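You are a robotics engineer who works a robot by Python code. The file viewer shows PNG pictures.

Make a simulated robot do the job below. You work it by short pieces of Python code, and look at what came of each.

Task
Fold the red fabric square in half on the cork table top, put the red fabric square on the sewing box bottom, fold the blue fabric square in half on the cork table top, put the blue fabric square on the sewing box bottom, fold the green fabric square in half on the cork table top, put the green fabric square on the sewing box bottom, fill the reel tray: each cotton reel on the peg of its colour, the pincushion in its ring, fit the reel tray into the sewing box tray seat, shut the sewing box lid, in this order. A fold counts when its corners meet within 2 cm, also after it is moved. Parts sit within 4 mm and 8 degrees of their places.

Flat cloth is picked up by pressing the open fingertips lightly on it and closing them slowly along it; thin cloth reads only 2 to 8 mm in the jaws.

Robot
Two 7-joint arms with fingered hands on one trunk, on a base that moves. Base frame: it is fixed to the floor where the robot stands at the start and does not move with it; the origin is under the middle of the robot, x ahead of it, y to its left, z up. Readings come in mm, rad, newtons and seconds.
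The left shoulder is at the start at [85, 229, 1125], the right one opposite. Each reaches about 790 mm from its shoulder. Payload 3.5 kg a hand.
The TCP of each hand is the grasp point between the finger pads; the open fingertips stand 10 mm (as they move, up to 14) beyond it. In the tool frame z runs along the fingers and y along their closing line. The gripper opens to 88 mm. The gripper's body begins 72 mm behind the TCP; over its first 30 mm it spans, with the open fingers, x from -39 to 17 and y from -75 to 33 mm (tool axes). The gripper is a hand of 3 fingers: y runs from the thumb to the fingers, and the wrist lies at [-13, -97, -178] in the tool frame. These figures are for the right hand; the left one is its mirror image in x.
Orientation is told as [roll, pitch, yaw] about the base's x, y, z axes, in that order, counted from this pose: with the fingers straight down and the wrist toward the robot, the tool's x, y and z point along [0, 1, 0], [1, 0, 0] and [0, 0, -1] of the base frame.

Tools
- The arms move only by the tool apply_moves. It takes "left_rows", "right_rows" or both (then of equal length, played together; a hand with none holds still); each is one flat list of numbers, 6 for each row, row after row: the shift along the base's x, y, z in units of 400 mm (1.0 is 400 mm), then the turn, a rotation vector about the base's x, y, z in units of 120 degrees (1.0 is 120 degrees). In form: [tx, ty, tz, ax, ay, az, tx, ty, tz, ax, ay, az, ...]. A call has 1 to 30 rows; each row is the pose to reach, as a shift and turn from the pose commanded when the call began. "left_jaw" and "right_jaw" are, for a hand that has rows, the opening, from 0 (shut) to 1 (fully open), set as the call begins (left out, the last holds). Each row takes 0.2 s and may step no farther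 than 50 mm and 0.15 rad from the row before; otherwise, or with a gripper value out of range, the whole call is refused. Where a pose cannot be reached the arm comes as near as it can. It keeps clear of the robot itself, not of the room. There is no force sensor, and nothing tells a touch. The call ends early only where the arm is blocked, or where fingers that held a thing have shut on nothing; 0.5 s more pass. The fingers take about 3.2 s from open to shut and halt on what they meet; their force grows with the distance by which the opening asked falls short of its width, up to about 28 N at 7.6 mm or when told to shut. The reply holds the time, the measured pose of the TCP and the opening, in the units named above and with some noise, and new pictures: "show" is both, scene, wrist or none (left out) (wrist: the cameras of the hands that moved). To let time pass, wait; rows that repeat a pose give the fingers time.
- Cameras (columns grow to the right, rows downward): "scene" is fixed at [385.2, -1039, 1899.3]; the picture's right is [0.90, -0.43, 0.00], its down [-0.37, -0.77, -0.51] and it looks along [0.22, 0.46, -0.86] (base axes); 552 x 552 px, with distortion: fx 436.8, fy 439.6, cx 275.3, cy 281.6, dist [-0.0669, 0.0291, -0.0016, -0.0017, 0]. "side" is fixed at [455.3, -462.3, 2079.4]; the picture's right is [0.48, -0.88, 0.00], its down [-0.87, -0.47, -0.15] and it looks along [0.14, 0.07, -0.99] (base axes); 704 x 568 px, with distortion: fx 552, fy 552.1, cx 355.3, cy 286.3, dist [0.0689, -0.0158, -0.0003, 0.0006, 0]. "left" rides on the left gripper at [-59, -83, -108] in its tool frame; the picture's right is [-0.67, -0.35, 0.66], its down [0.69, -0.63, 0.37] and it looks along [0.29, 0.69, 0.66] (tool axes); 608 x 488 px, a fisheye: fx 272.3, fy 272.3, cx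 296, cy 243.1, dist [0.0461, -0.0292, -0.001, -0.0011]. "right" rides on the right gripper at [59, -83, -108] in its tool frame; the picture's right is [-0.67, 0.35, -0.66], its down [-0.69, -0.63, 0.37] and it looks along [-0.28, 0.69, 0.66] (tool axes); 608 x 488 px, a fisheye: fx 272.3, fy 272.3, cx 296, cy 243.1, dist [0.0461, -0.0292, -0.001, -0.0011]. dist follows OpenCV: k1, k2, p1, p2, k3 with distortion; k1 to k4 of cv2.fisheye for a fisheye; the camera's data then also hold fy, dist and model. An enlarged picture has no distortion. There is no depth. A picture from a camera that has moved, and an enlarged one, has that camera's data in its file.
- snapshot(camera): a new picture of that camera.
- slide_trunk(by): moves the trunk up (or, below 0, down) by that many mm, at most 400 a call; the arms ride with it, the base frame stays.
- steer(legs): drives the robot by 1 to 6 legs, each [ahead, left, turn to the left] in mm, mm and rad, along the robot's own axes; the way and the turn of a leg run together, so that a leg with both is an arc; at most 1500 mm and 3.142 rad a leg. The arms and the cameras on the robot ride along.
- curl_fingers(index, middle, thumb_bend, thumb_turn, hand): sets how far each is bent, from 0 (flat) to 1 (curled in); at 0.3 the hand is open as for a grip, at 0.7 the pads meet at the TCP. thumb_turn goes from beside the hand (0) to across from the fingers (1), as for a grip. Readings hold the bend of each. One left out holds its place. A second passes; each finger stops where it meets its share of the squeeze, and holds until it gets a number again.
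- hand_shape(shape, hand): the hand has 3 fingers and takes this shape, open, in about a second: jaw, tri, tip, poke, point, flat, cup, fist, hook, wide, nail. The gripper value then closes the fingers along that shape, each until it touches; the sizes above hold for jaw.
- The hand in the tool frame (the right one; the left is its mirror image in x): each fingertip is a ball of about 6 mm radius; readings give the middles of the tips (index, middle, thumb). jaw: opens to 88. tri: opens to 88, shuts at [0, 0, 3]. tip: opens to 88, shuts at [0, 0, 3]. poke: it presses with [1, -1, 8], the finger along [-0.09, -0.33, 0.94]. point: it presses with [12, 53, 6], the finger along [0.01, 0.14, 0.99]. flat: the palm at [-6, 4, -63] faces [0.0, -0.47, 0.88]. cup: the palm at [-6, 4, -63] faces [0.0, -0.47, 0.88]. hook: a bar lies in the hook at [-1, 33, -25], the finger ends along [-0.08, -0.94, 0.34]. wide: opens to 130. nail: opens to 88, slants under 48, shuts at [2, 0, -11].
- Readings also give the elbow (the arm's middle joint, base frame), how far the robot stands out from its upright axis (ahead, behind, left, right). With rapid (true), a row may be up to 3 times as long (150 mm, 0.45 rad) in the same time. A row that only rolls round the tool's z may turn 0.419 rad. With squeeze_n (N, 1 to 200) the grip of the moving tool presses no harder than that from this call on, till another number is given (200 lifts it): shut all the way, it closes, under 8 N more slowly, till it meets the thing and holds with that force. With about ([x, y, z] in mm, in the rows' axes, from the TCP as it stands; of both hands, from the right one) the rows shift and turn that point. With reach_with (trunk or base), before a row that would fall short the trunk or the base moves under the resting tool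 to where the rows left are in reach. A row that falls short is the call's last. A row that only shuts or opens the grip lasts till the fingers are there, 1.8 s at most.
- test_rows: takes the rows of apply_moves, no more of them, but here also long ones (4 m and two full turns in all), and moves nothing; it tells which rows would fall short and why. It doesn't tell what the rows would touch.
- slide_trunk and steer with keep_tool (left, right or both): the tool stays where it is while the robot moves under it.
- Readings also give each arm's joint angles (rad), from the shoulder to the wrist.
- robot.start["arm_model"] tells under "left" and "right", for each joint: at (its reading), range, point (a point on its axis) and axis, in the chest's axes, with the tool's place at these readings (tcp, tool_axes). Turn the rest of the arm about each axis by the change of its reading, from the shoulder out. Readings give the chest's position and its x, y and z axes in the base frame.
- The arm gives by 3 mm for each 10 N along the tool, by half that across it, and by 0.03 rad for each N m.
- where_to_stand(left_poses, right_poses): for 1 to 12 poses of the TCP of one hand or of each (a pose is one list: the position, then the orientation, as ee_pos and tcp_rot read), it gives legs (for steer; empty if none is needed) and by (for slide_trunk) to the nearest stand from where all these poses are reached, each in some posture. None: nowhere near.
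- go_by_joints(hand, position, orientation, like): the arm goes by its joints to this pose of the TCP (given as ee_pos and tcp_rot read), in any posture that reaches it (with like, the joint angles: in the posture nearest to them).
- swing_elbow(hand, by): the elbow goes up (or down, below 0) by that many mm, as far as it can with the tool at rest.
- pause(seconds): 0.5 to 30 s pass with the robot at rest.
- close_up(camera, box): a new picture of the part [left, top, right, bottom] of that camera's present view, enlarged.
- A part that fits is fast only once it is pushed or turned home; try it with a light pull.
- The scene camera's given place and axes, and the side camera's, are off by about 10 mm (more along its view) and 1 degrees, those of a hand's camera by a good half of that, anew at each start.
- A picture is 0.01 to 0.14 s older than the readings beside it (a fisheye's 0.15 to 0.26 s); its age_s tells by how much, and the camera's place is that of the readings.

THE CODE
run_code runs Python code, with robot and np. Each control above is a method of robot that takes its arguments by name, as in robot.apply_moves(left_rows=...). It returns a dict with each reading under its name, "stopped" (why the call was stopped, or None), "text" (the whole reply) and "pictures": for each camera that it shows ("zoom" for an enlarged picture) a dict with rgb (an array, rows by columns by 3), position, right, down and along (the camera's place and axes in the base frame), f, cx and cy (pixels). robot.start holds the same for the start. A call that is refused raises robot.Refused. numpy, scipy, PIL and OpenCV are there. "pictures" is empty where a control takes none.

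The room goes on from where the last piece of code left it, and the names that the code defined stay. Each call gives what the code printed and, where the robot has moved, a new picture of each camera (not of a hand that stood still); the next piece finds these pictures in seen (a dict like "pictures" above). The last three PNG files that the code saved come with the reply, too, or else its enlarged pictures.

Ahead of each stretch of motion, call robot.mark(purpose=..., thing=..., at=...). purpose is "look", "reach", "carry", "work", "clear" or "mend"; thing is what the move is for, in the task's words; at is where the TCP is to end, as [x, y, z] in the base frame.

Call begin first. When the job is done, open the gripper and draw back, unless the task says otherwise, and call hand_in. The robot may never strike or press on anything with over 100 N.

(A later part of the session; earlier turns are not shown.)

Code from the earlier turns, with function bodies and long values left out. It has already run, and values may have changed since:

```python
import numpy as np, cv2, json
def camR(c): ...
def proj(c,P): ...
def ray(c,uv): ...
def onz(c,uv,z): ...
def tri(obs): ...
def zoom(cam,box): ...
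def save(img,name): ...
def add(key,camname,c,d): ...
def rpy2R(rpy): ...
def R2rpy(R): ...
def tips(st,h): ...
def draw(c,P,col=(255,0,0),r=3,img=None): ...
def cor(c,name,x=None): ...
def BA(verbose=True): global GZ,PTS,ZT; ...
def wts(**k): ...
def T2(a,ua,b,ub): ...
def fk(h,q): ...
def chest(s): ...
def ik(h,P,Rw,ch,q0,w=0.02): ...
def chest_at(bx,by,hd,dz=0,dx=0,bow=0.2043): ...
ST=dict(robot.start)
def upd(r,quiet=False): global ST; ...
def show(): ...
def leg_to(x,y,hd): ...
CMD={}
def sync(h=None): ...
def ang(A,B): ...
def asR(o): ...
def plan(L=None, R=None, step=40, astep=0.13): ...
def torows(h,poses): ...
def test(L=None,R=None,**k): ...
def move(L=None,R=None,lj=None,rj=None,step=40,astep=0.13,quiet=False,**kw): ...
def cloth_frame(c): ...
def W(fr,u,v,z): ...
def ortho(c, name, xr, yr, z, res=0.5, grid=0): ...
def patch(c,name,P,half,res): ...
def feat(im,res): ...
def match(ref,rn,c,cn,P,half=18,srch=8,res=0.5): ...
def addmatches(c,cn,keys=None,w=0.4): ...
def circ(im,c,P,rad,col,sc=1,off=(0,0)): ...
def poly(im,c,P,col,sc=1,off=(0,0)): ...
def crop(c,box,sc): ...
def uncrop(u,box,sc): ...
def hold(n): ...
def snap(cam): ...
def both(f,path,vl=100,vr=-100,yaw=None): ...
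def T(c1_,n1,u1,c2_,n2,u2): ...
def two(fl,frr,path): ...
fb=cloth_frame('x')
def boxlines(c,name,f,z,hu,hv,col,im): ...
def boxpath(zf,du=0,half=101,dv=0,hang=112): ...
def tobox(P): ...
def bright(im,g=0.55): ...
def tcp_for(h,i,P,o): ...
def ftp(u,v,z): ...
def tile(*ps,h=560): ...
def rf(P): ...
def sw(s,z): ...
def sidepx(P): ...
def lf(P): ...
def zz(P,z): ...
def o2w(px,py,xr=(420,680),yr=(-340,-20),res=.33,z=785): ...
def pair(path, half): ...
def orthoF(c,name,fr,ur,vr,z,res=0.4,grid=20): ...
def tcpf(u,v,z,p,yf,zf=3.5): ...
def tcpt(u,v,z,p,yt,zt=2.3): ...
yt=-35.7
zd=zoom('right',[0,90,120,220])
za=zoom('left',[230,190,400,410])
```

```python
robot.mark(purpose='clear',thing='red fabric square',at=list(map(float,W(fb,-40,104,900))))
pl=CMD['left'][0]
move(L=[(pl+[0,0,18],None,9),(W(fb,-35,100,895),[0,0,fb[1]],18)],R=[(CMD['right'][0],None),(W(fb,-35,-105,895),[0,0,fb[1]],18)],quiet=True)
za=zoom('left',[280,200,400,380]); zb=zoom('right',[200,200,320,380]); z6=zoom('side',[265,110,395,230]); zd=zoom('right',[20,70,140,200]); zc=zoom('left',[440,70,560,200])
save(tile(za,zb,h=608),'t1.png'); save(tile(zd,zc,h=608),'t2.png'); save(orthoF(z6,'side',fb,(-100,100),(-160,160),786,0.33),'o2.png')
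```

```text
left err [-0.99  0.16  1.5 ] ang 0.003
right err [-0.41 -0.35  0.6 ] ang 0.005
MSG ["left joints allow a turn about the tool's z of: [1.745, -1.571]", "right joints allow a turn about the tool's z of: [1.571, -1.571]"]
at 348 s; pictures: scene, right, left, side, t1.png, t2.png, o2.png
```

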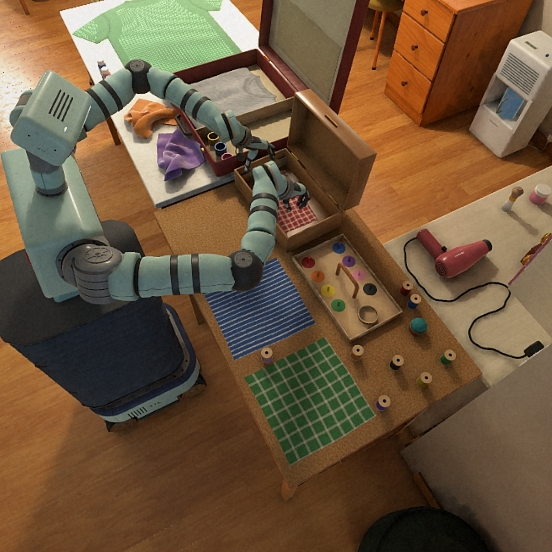

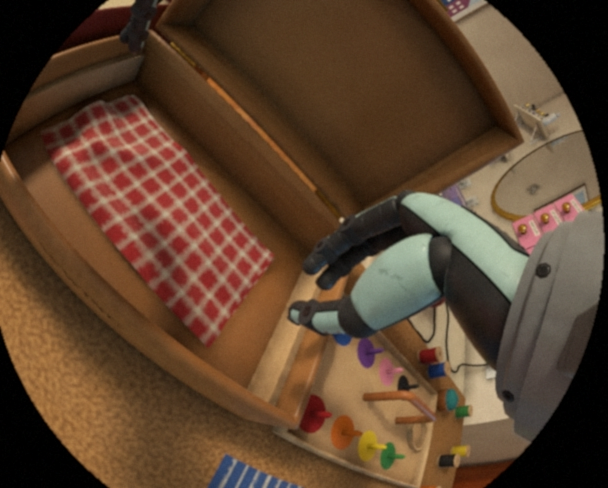

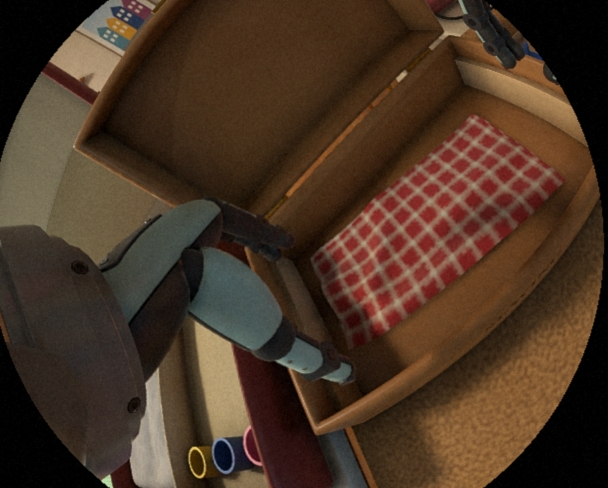

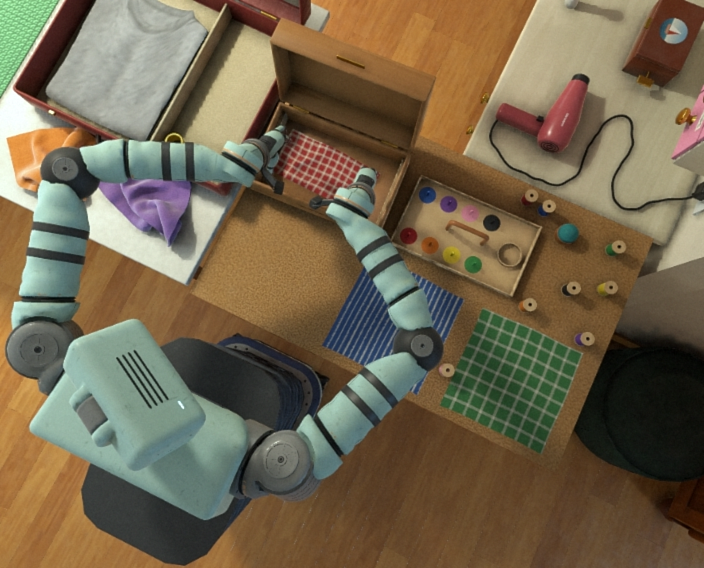

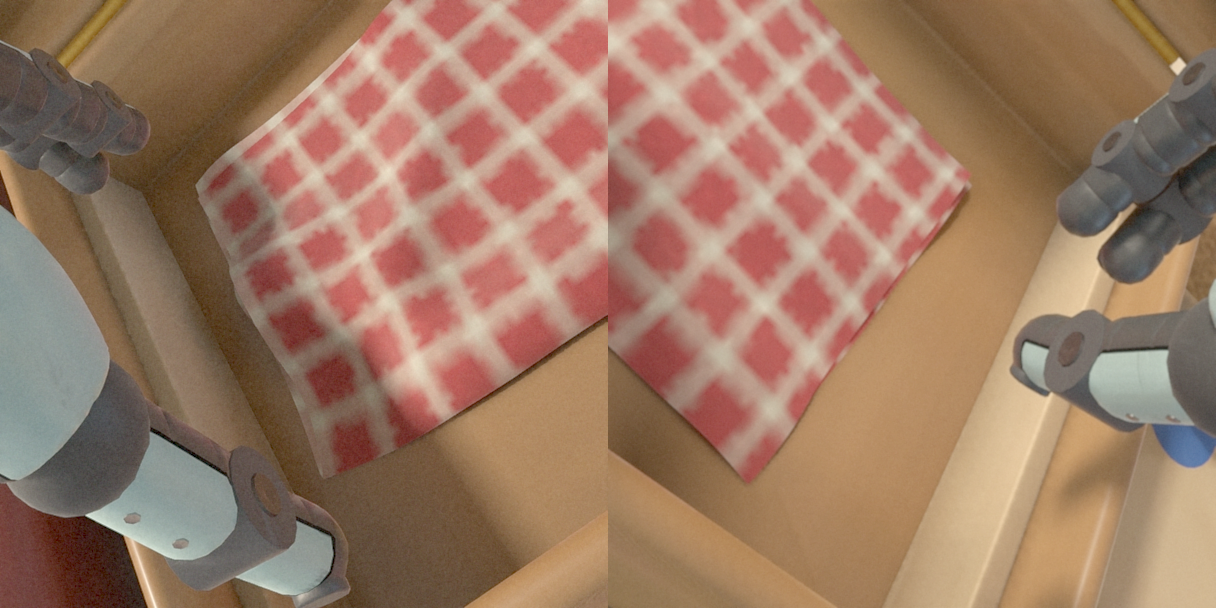

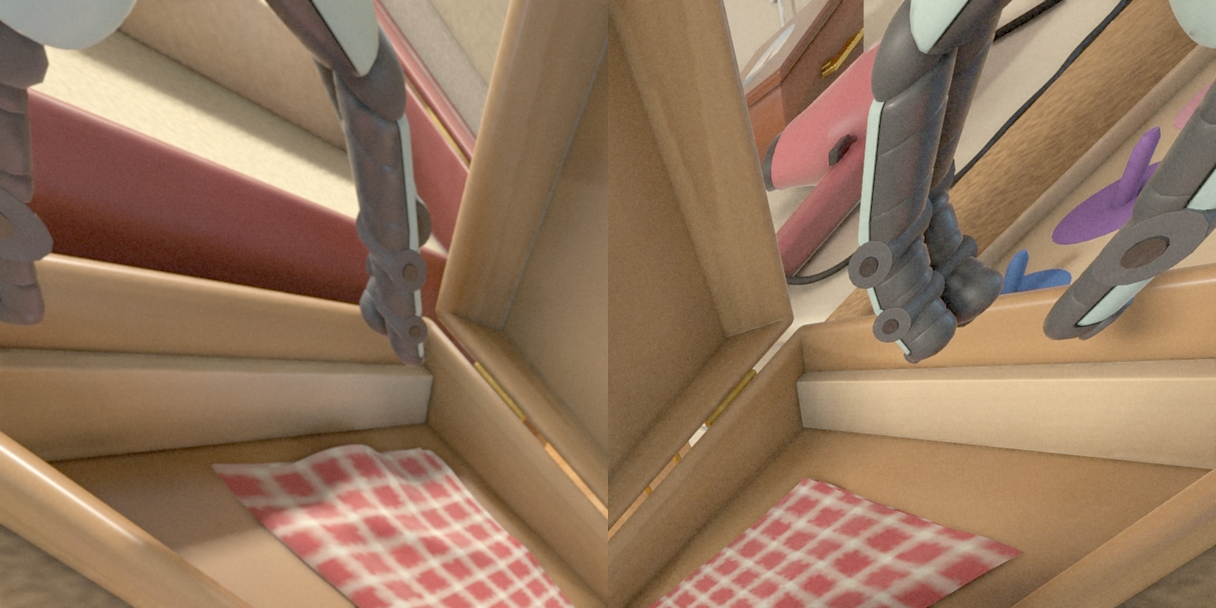

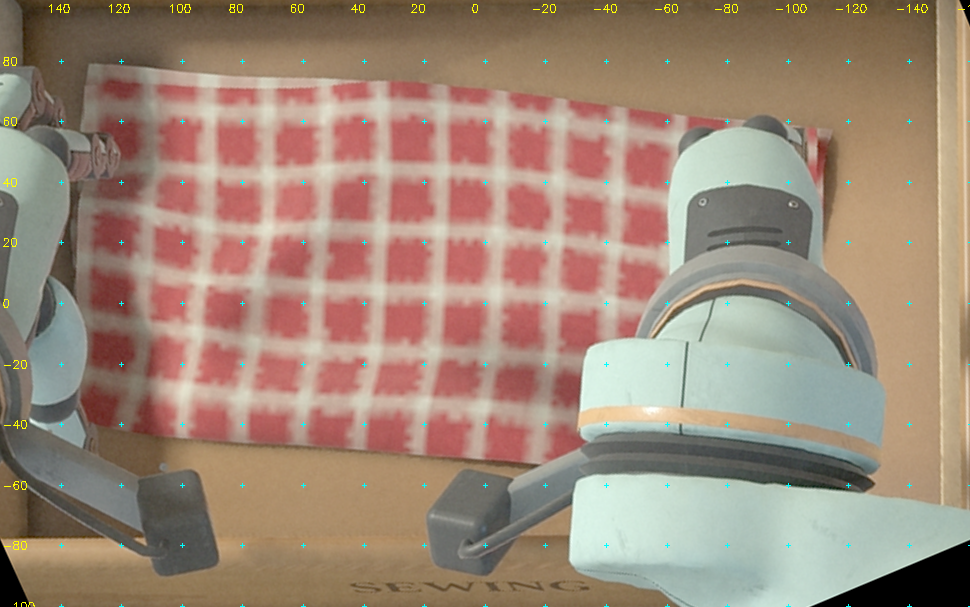

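```python
fB=cloth_frame('b'); print(fB)
robot.mark(purpose='reach',thing='blue fabric square',at=list(map(float,W(fB,0,104,790))))
upd(robot.steer(legs=[leg_to(45,-492,0.025)]),quiet=True); sync()
move(**both(fB,[(0,835,0,14)],104,-104),lj=.78,rj=.78,squeeze_n=7)
s1=snap('left'); s2=snap('right'); z6=zoom('side',[315,245,475,400])
save(np.hstack([orthoF(s1,'left',fB,(-150,150),(0,150),780,0.4),orthoF(s2,'right',fB,(-150,150),(-175,0),780,0.4)]),'o1.png')
```

```text
(array([ 592.24, -485.32]), np.float64(0.019294075583657103))
left err [-1.63 -1.86  1.3 ] ang 0.005
right err [-1.84 -1.7   0.7 ] ang 0.007
MSG ["left joints allow a turn about the tool's z of: [0.698, -1.571]", "right joints allow a turn about the tool's z of: [0.873, -3.142]"]
left [588.6, -383.2, 836.3] [-0.003, -0.003, 0.017] open 69.2 q [ 1.68  0.92 -1.65  1.94  1.18 -1.35  2.04] el [401.0, -120.0, 1125.0] tips [[-4.9, 42.3, 4.7], [8.8, 40.1, 2.7], [0.6, -39.2, 2.9]]
right [592.4, -591.0, 835.7] [0.005, -0.004, 0.021] open 68.6 q [ 1.37  0.89 -1.26  1.93  1.18 -1.6   1.92] el [402.0, -877.0, 1051.0] tips [[4.7, 39.9, 3.6], [-8.8, 40.3, 3.5], [-0.5, -40.8, 2.1]]
t 352.9 base [48.0, -498.7, 0.017] chest [80.3, -497.3, 1099.6] [ 0.98  0.02 -0.2 ] [-179.0, 275.0]
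at 353 s; pictures: scene, right, left, side, o1.png
```

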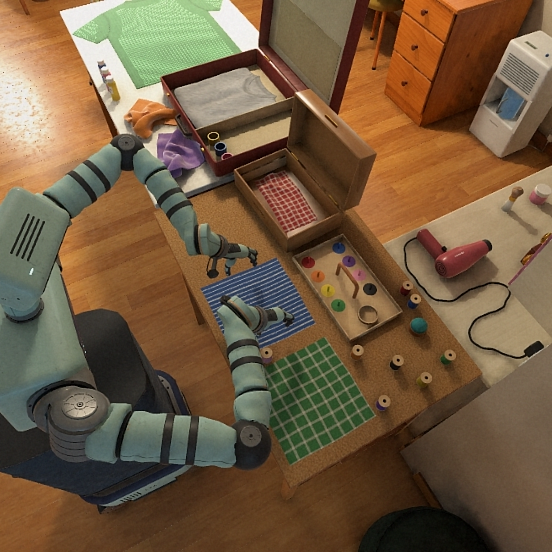

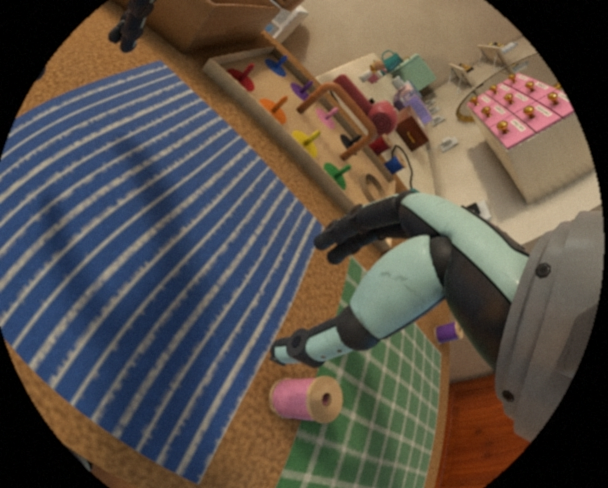

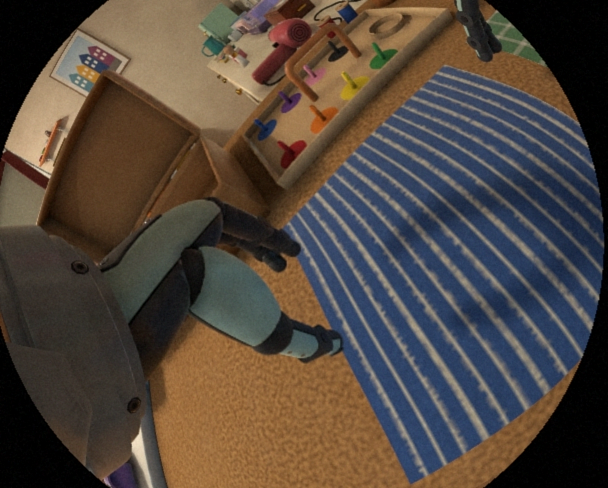

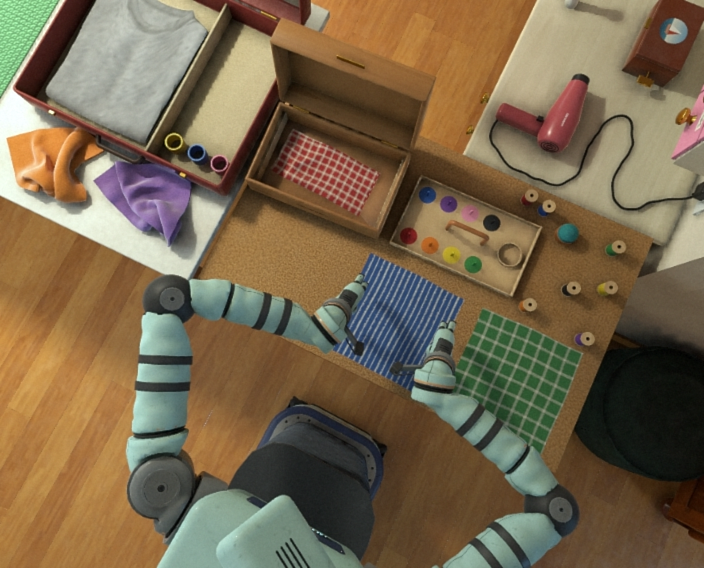

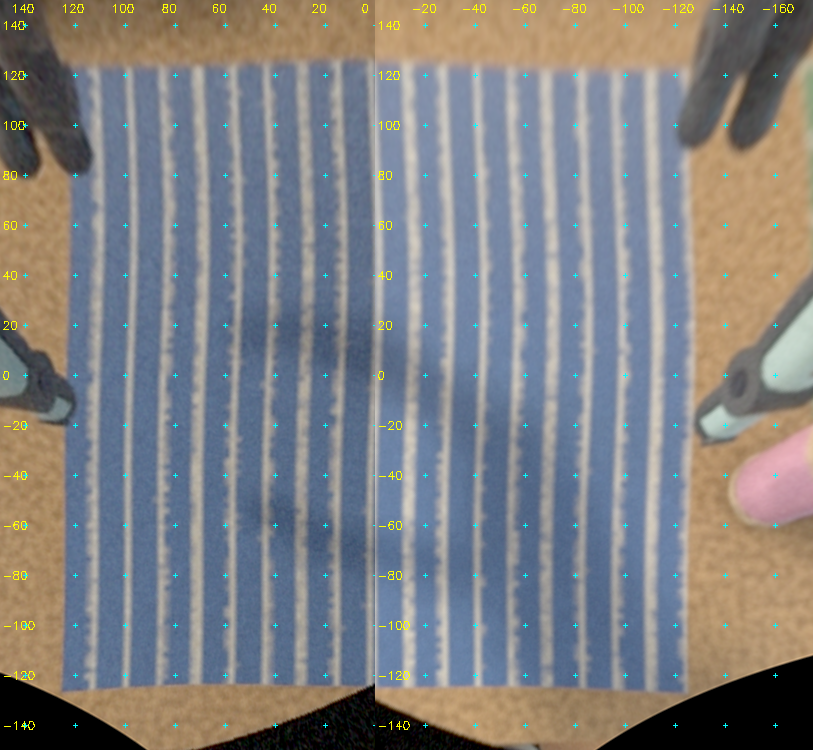

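```python
fB=(W(fB,-1,-0.5,0)[:2],fB[1])
move(**both(fB,[(0,797,-.008,13),(0,789.6,-.008,3)],105,-105),quiet=True)
print(tips(ST,'left'),tips(ST,'right'))
```

```text
left err [-1.12 -1.34  0.9 ] ang 0.005
right err [-0.97 -1.28  0.8 ] ang 0.004
MSG ["left joints allow a turn about the tool's z of: [0.873, -0.873]", "right joints allow a turn about the tool's z of: [0.873, -0.873]"]
[[ 628.8  -386.29  786.18]
 [ 628.06 -372.71  788.04]
 [ 547.42 -382.78  787.1 ]] [[ 632.11 -586.48  787.16]
 [ 632.82 -599.97  787.26]
 [ 551.54 -593.54  787.93]]
at 354 s; pictures: scene, right, left, side
```

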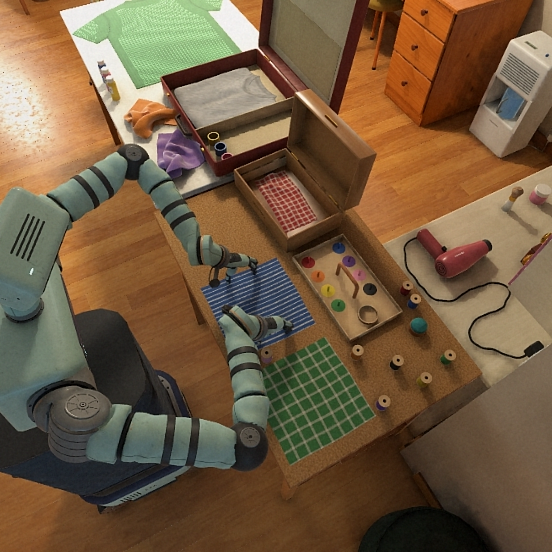

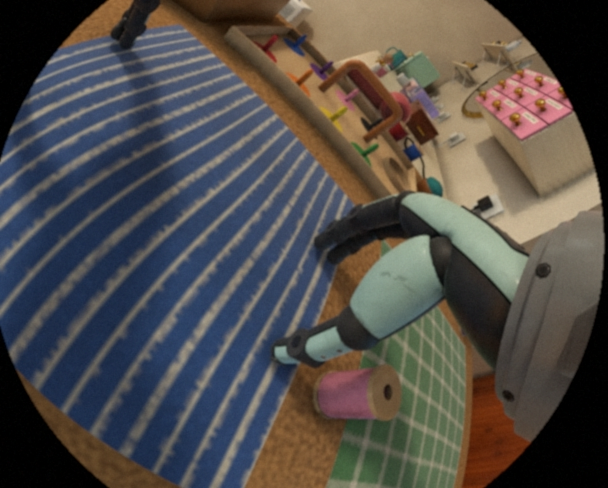

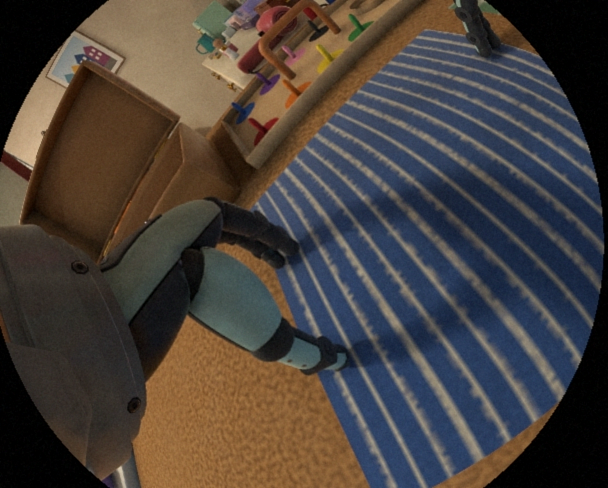

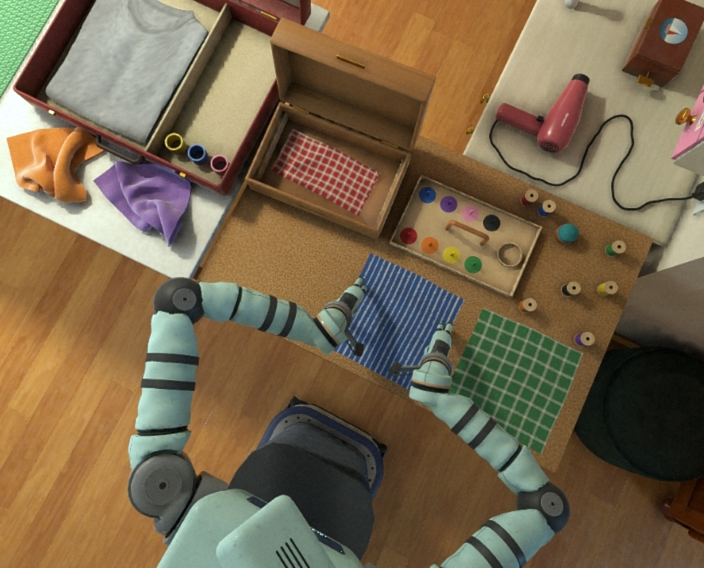

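```python
robot.mark(purpose='work',thing='blue fabric square',at=list(map(float,W(fB,0,105,789))))
move(**both(fB,[(0.7,788.7,-.008,3)],105.8,-104.2),quiet=True)
print(tips(ST,'left')[:,2],tips(ST,'right')[:,2])
move(L=hold(6),R=hold(6),lj=.42,rj=.42,squeeze_n=7,quiet=True)
print(tips(ST,'left'),tips(ST,'right'))
zd=zoom('right',[40,0,200,110]); zc=zoom('left',[420,0,580,110]); save(tile(zd,zc,h=450),'t2.png')
z6=zoom('side',[315,245,475,400]); save(orthoF(z6,'side',fB,(-150,150),(-160,160),780,0.4),'o1.png')
```

```text
left err [-1.7  -1.85  1.4 ] ang 0.005
right err [-1.66 -1.49  1.  ] ang 0.004
MSG ["left joints allow a turn about the tool's z of: [0.873, -0.873]", "right joints allow a turn about the tool's z of: [0.873, -0.873]"]
[785.78 787.64 786.7 ] [786.46 787.36 787.23]
STOPPED: stopped in row 2 (right hand): the held thing left the tool; the commanded pose is now the measured one
t: 356.3
left_ee_pos: [588.4, -381.1, 789.7]
left_tcp_rot: [0.004, -0.003, 0.017]
left_opening: 32.1
left_shape: jaw
left_bend: [0.6, 0.57, 0.56, 1.0]
left_fingertips: [[-5.0, 19.0, 2.3], [9.4, 20.9, 3.3], [0.2, -19.9, 2.7]]
left_joint angles: [1.593, 0.866, -1.689, 1.874, 1.061, -1.306, 2.07]
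left_elbow: [404.0, -126.0, 1097.0]
right_ee_pos: [592.7, -591.4, 790.2]
right_tcp_rot: [0.0, -0.009, 0.023]
right_opening: 33.2
right_shape: jaw
right_bend: [0.55, 0.53, 0.56, 1.0]
right_fingertips: [[5.8, 22.0, 2.9], [-8.6, 24.6, 2.7], [-0.1, -21.5, 2.3]]
right_joint angles: [1.285, 0.84, -1.299, 1.873, 1.045, -1.529, 1.904]
right_elbow: [397.0, -873.0, 1023.0]
left joints allow a turn about the tool's z of: [0.873, -0.873]
right joints allow a turn about the tool's z of: [0.873, -5.236]
trunk travel left (down, up): [-180.0, 275.0]
robot x, y, heading: [48.0, -498.7, 0.017]
stands out: [600.0, 260.0, 440.0, 440.0]
chest position: [80.1, -497.3, 1099.7]
chest axes: [[0.9791, 0.0186, -0.2023], [-0.019, 0.9998, 0.0001], [0.2023, 0.0038, 0.9793]]
stopped in row 2 (right hand): the held thing left the tool; the commanded pose is now the measured one
left err [0. 0. 0.] ang 0.000
right err [0. 0. 0.] ang 0.000
[[ 607.49 -385.77  787.44]
 [ 609.15 -371.33  786.5 ]
 [ 568.51 -381.23  786.94]] [[ 614.59 -585.09  787.5 ]
 [ 617.51 -599.43  787.72]
 [ 571.23 -591.99  787.71]]
at 357 s; pictures: scene, right, left, side, t2.png, o1.png
```

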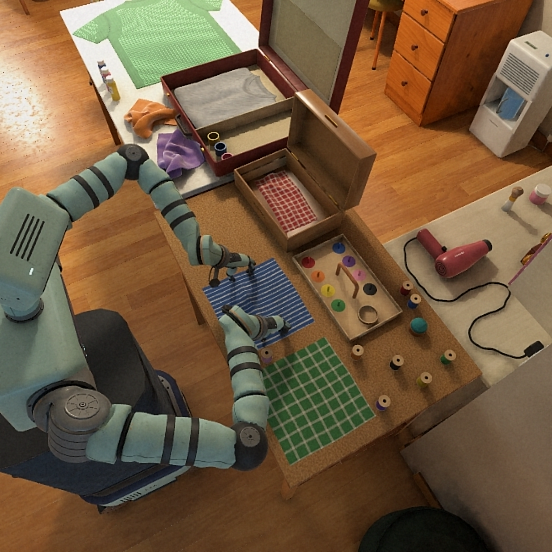

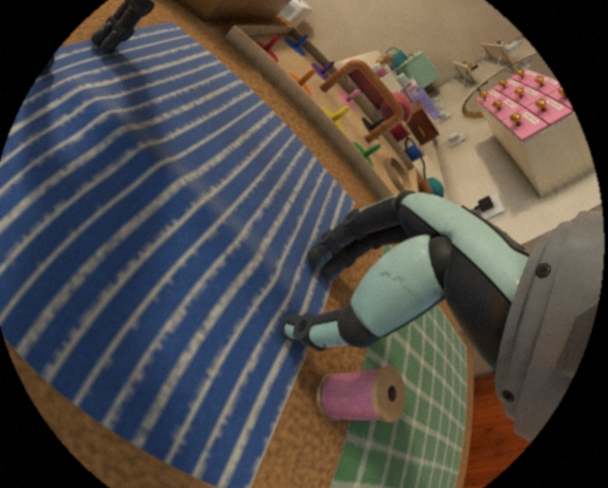

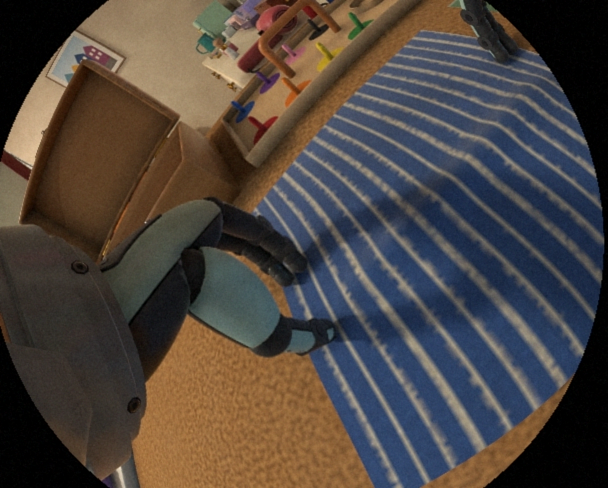

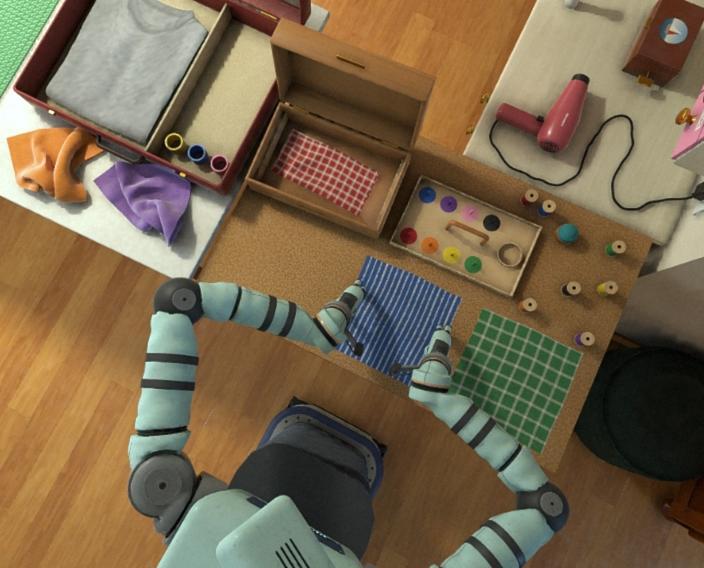

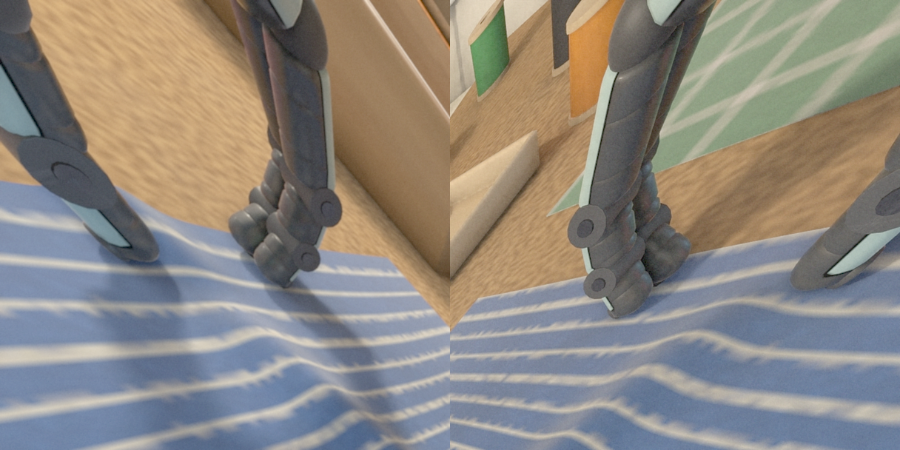

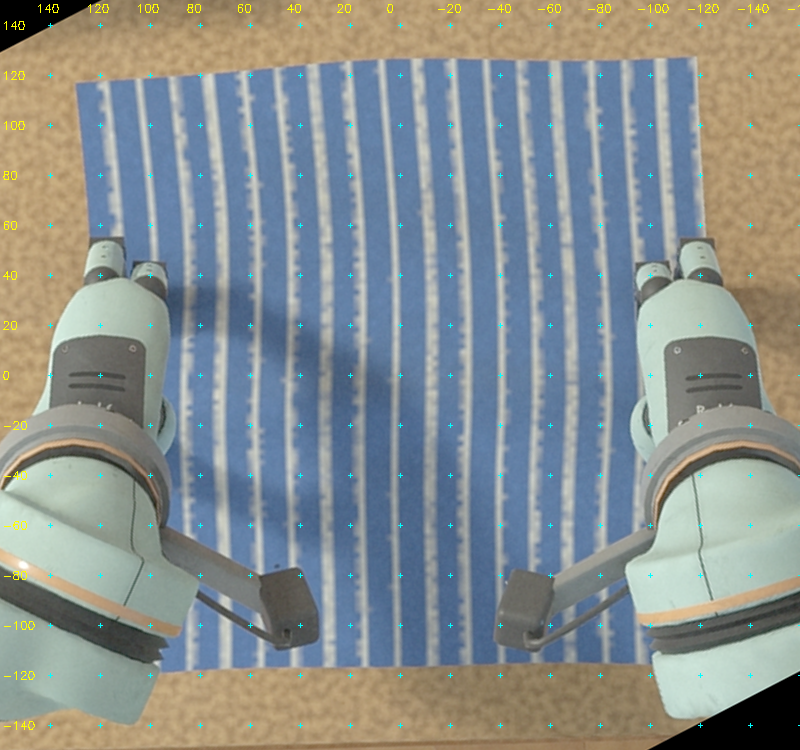

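```python
move(**both(fB,[(0.7,797,-.008,4)],105.8,-104.2),quiet=True)
d=both(fB,[(0.7,797,-.008,4)],105.8,-104.2); d['L']+=hold(9); d['R']+=hold(9)
move(**d,lj=1,rj=1,quiet=True)
print(ST['left_opening'],ST['right_opening'],ST['left_fingertips'],ST['right_fingertips'])
move(**both(fB,[(0.7,787.3,-.008,3)],105.8,-104.2),quiet=True)
print(tips(ST,'left'),tips(ST,'right'))
```

```text
left err [ 0.2   0.35 -0.1 ] ang 0.005
right err [-0.16 -0.29  0.2 ] ang 0.005
MSG ["left joints allow a turn about the tool's z of: [0.873, -0.873]", "right joints allow a turn about the tool's z of: [0.873, -5.236]"]
left err [ 0.2   0.05 -0.2 ] ang 0.005
right err [-0.06 -0.19  0.  ] ang 0.004
MSG ["left joints allow a turn about the tool's z of: [0.873, -0.873]", "right joints allow a turn about the tool's z of: [0.873, -5.236]"]
80.9 81.9 [[-4.7, 48.5, 2.0], [9.0, 49.6, 2.7], [-0.5, -50.1, 0.4]] [[4.6, 50.2, 2.5], [-9.2, 50.5, 4.0], [-0.5, -50.3, 1.5]]
left err [-0.4   0.25  1.7 ] ang 0.009
right err [-0.76  0.31  1.9 ] ang 0.009
MSG ["left joints allow a turn about the tool's z of: [0.873, -0.873]", "right joints allow a turn about the tool's z of: [0.873, -5.061]"]
[[ 638.09 -383.72  787.78]
 [ 638.99 -370.01  787.09]
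 [ 539.43 -381.1   787.8 ]] [[ 643.31 -583.95  787.5 ]
 [ 643.75 -598.24  786.81]
 [ 542.96 -591.36  786.9 ]]
at 363 s; pictures: scene, right, left, side
```

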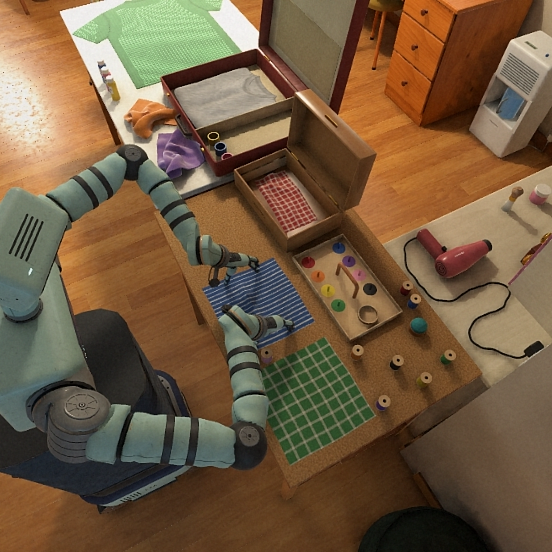

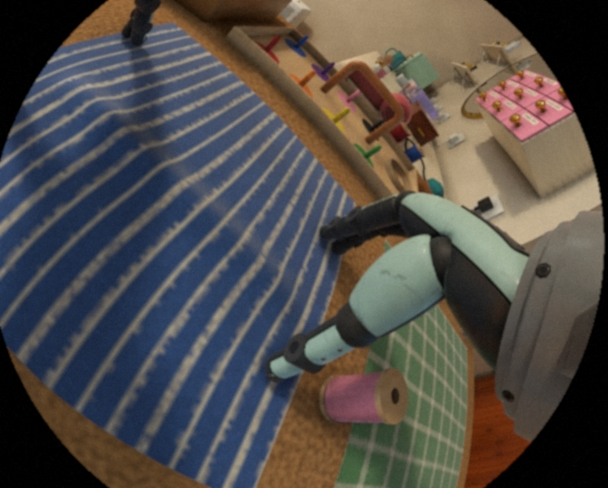

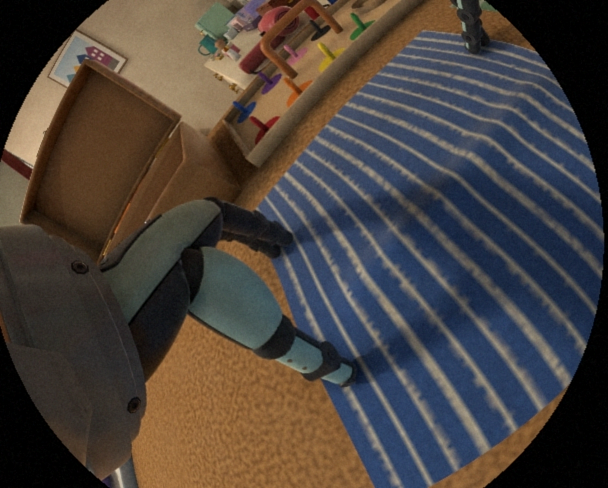

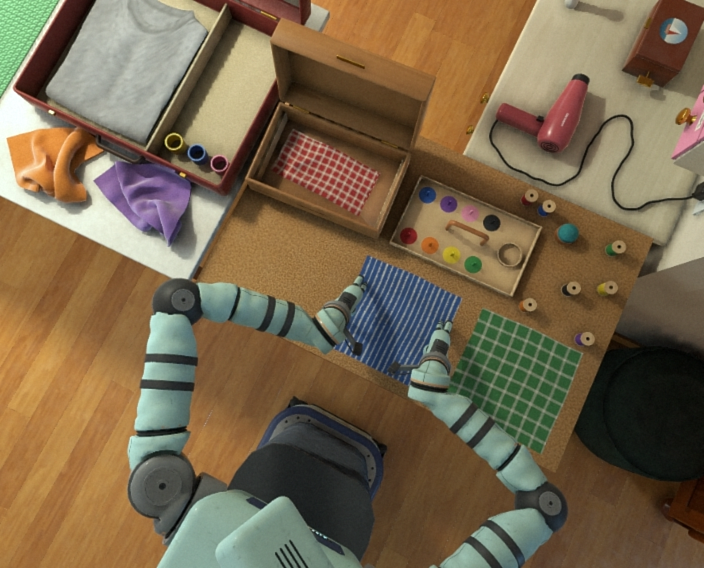

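```python
d=both(fB,[(0.7,788.9,-.008,.4)],105.8,-104.2); d['L']+=hold(5); d['R']+=hold(5)
move(**d,lj=.45,rj=.45,squeeze_n=7,quiet=True)
print(tips(ST,'left'),tips(ST,'right'))
zd=zoom('right',[40,0,200,110]); zc=zoom('left',[420,0,580,110]); save(tile(zd,zc,h=450),'t2.png')
z6=zoom('side',[315,245,475,400]); save(orthoF(z6,'side',fB,(-150,150),(-160,160),780,0.4),'o1.png')
```

```text
STOPPED: stopped in row 5 (right hand): the held thing left the tool; the commanded pose is now the measured one
t: 367.0
left_ee_pos: [590.6, -380.4, 790.3]
left_tcp_rot: [0.0, -0.01, 0.017]
left_opening: 40.5
left_shape: jaw
left_bend: [0.53, 0.52, 0.51, 1.0]
left_fingertips: [[-4.4, 24.9, 3.2], [9.1, 25.7, 2.4], [0.0, -27.9, 2.2]]
left_joint angles: [1.587, 0.869, -1.682, 1.874, 1.052, -1.304, 2.066]
left_elbow: [403.0, -125.0, 1095.0]
right_ee_pos: [594.4, -589.3, 790.6]
right_tcp_rot: [0.0, -0.009, 0.023]
right_opening: 39.1
right_shape: jaw
right_bend: [0.52, 0.53, 0.51, 1.0]
right_fingertips: [[5.5, 26.2, 3.2], [-9.9, 25.1, 2.8], [0.0, -27.6, 2.0]]
right_joint angles: [1.286, 0.831, -1.295, 1.866, 1.047, -1.532, 1.901]
right_elbow: [398.0, -871.0, 1022.0]
left joints allow a turn about the tool's z of: [0.873, -0.873]
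right joints allow a turn about the tool's z of: [0.873, -5.061]
trunk travel left (down, up): [-179.0, 275.0]
robot x, y, heading: [48.1, -498.7, 0.017]
stands out: [600.0, 260.0, 440.0, 440.0]
chest position: [80.6, -497.2, 1099.6]
chest axes: [[0.9791, 0.0186, -0.2027], [-0.019, 0.9998, 0.0], [0.2027, 0.0038, 0.9792]]
stopped in row 5 (right hand): the held thing left the tool; the commanded pose is now the measured one
left err [0. 0. 0.] ang 0.000
right err [0. 0. 0.] ang 0.000
[[ 615.6  -384.38  787.35]
 [ 616.16 -370.86  788.16]
 [ 562.73 -380.87  787.82]] [[ 620.49 -583.2   787.64]
 [ 619.75 -598.62  788.03]
 [ 566.83 -589.93  788.35]]
at 367 s; pictures: scene, right, left, side, t2.png, o1.png
```

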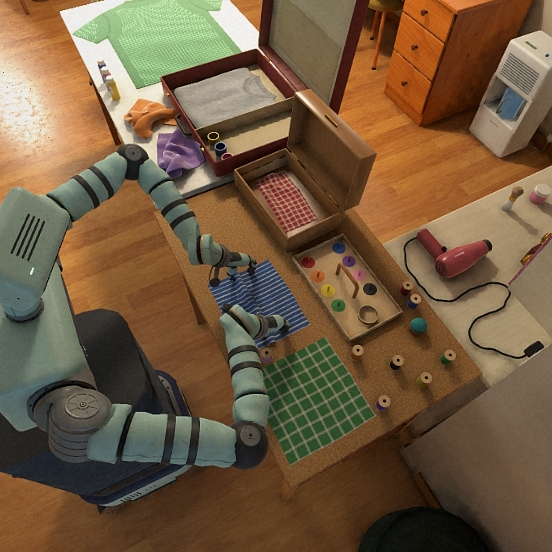

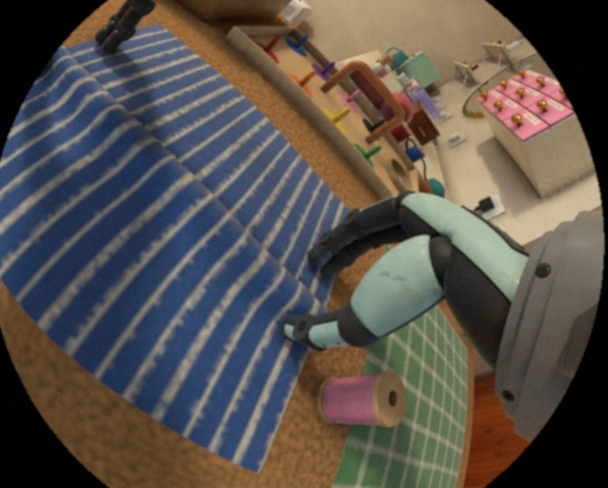

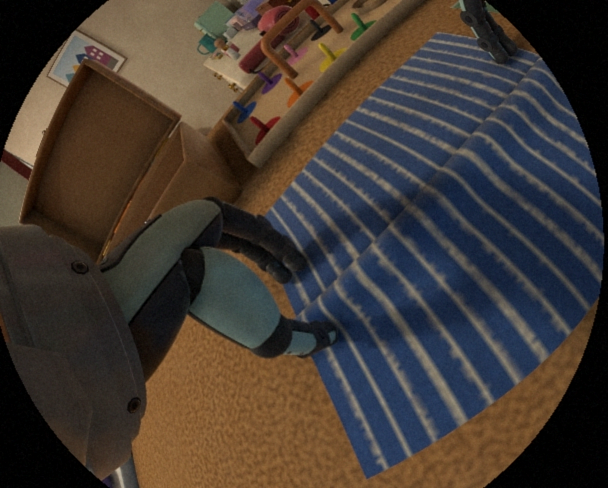

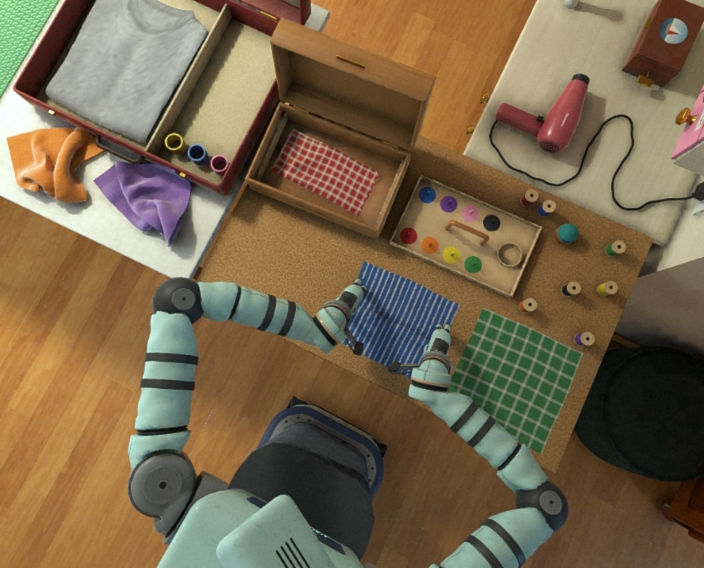

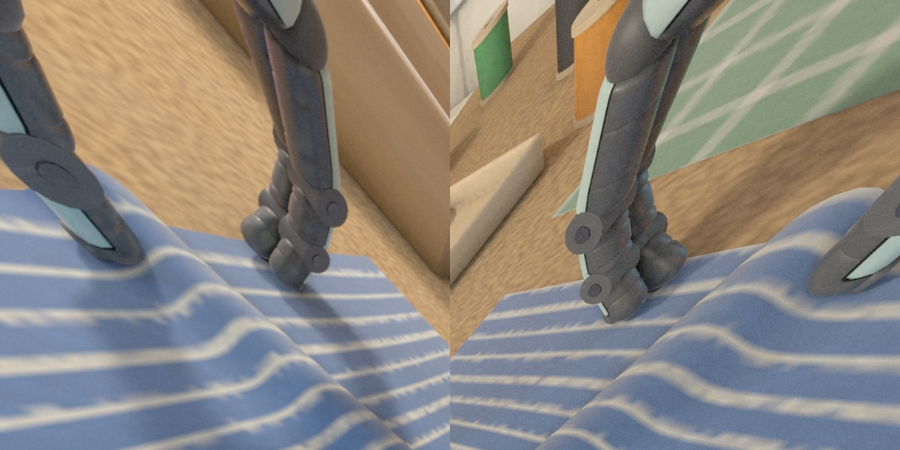

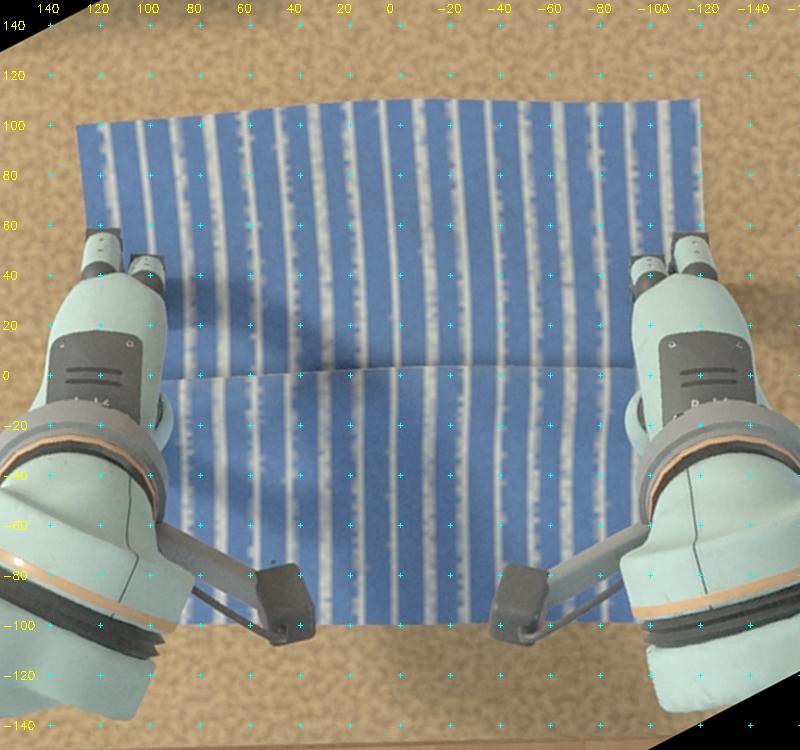

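```python
def sect(c,name,fr,v,ur=(-70,70),zr=(770,825),res=0.16):
    us=np.arange(ur[0],ur[1],res); zs=np.arange(zr[1],zr[0],-res)
    Zz,Uu=np.meshgrid(zs,us,indexing='ij'); cc=cor(c,name); c0,t=fr
    P=np.c_[c0[0]+Uu.ravel()*np.cos(t)-v*np.sin(t),c0[1]+Uu.ravel()*np.sin(t)+v*np.cos(t),Zz.ravel()]
    uv=proj(cc,P).astype(np.float32)
    im=cv2.remap(np.ascontiguousarray(bright(c['rgb']).astype(np.uint8)),uv[:,0].reshape(Uu.shape),uv[:,1].reshape(Uu.shape),cv2.INTER_CUBIC)
    for z in range(int(np.ceil(zr[0]/10)*10),zr[1],10):
        r=int((zr[1]-z)/res); cv2.putText(im,str(z),(2,r+4),0,.38,(255,255,0),1)
        for u in range(int(np.ceil(ur[0]/10)*10),ur[1],10): cv2.drawMarker(im,(int((u-ur[0])/res),r),(0,255,255),cv2.MARKER_CROSS,5,1)
    for u in range(int(np.ceil(ur[0]/10)*10),ur[1],10): cv2.putText(im,str(u),(int((u-ur[0])/res)-8,12),0,.38,(255,255,0),1)
    return im
zd=zoom('right',[10,20,150,160]); zc=zoom('left',[460,15,600,155])
save(np.vstack([sect(zd,'right',fB,84),sect(zc,'left',fB,-81)]),'o1.png')
```

```text
at 367 s; pictures: o1.png
```

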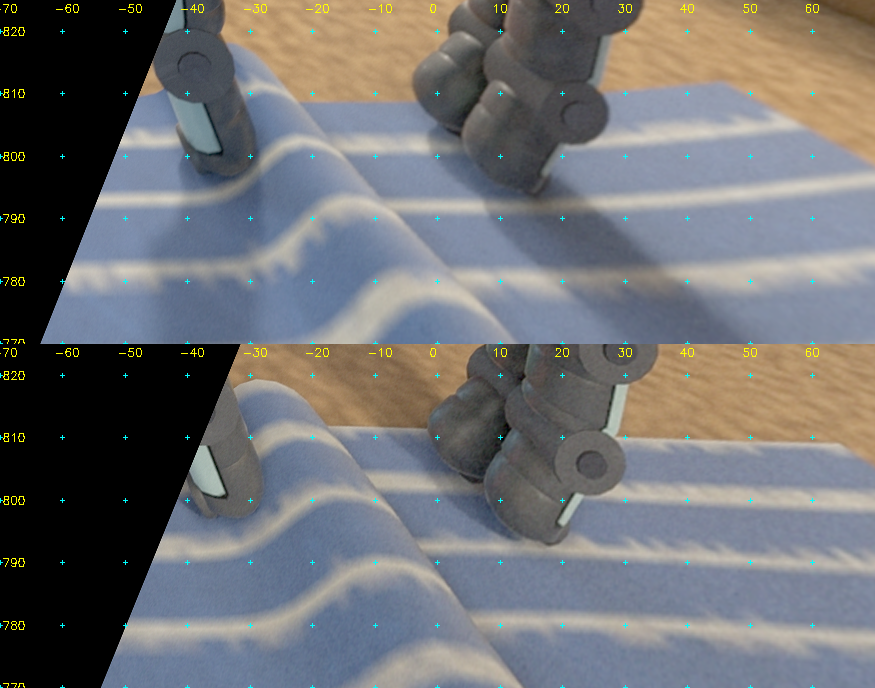

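```python
move(L=[(W(fB,-16,105.8,790.3),[0,-.008,fB[1]],2.8)]+hold(4),R=[(W(fB,-13,-104.2,790.3),[0,-.008,fB[1]],2.8)]+hold(4),lj=0.0,rj=0.0,squeeze_n=7)
zd=zoom('right',[10,20,150,160]); zc=zoom('left',[460,15,600,155])
save(np.vstack([sect(zd,'right',fB,84),sect(zc,'left',fB,-81)]),'o1.png')
z6=zoom('side',[315,245,475,400]); save(orthoF(z6,'side',fB,(-150,150),(-160,160),780,0.4),'o2.png')
```

```text
left err [-0.01 -0.03  1.3 ] ang 0.007
right err [ 0.74 -1.03  1.6 ] ang 0.005
MSG ["left joints allow a turn about the tool's z of: [0.873, -0.873]", "right joints allow a turn about the tool's z of: [0.698, -5.236]"]
left [573.2, -380.4, 791.6] [0.0, -0.014, 0.016] open 0.0 q [ 1.58  0.89 -1.68  1.94  1.04 -1.35  2.12] el [401.0, -120.0, 1095.0] tips [[-5.0, 3.1, 4.7], [8.5, 2.9, 4.1], [0.3, -10.0, 2.8]]
right [581.0, -591.3, 791.9] [0.0, -0.012, 0.023] open 0.0 q [ 1.27  0.85 -1.3   1.92  1.04 -1.57  1.94] el [394.0, -876.0, 1021.0] tips [[4.9, 0.9, 3.1], [-8.7, 2.2, 4.7], [0.2, -10.2, 2.6]]
t 369.6 base [48.0, -498.7, 0.017] chest [79.6, -497.4, 1099.8] [ 0.98  0.02 -0.2 ] [-179.0, 275.0]
at 370 s; pictures: scene, right, left, side, o1.png, o2.png
```

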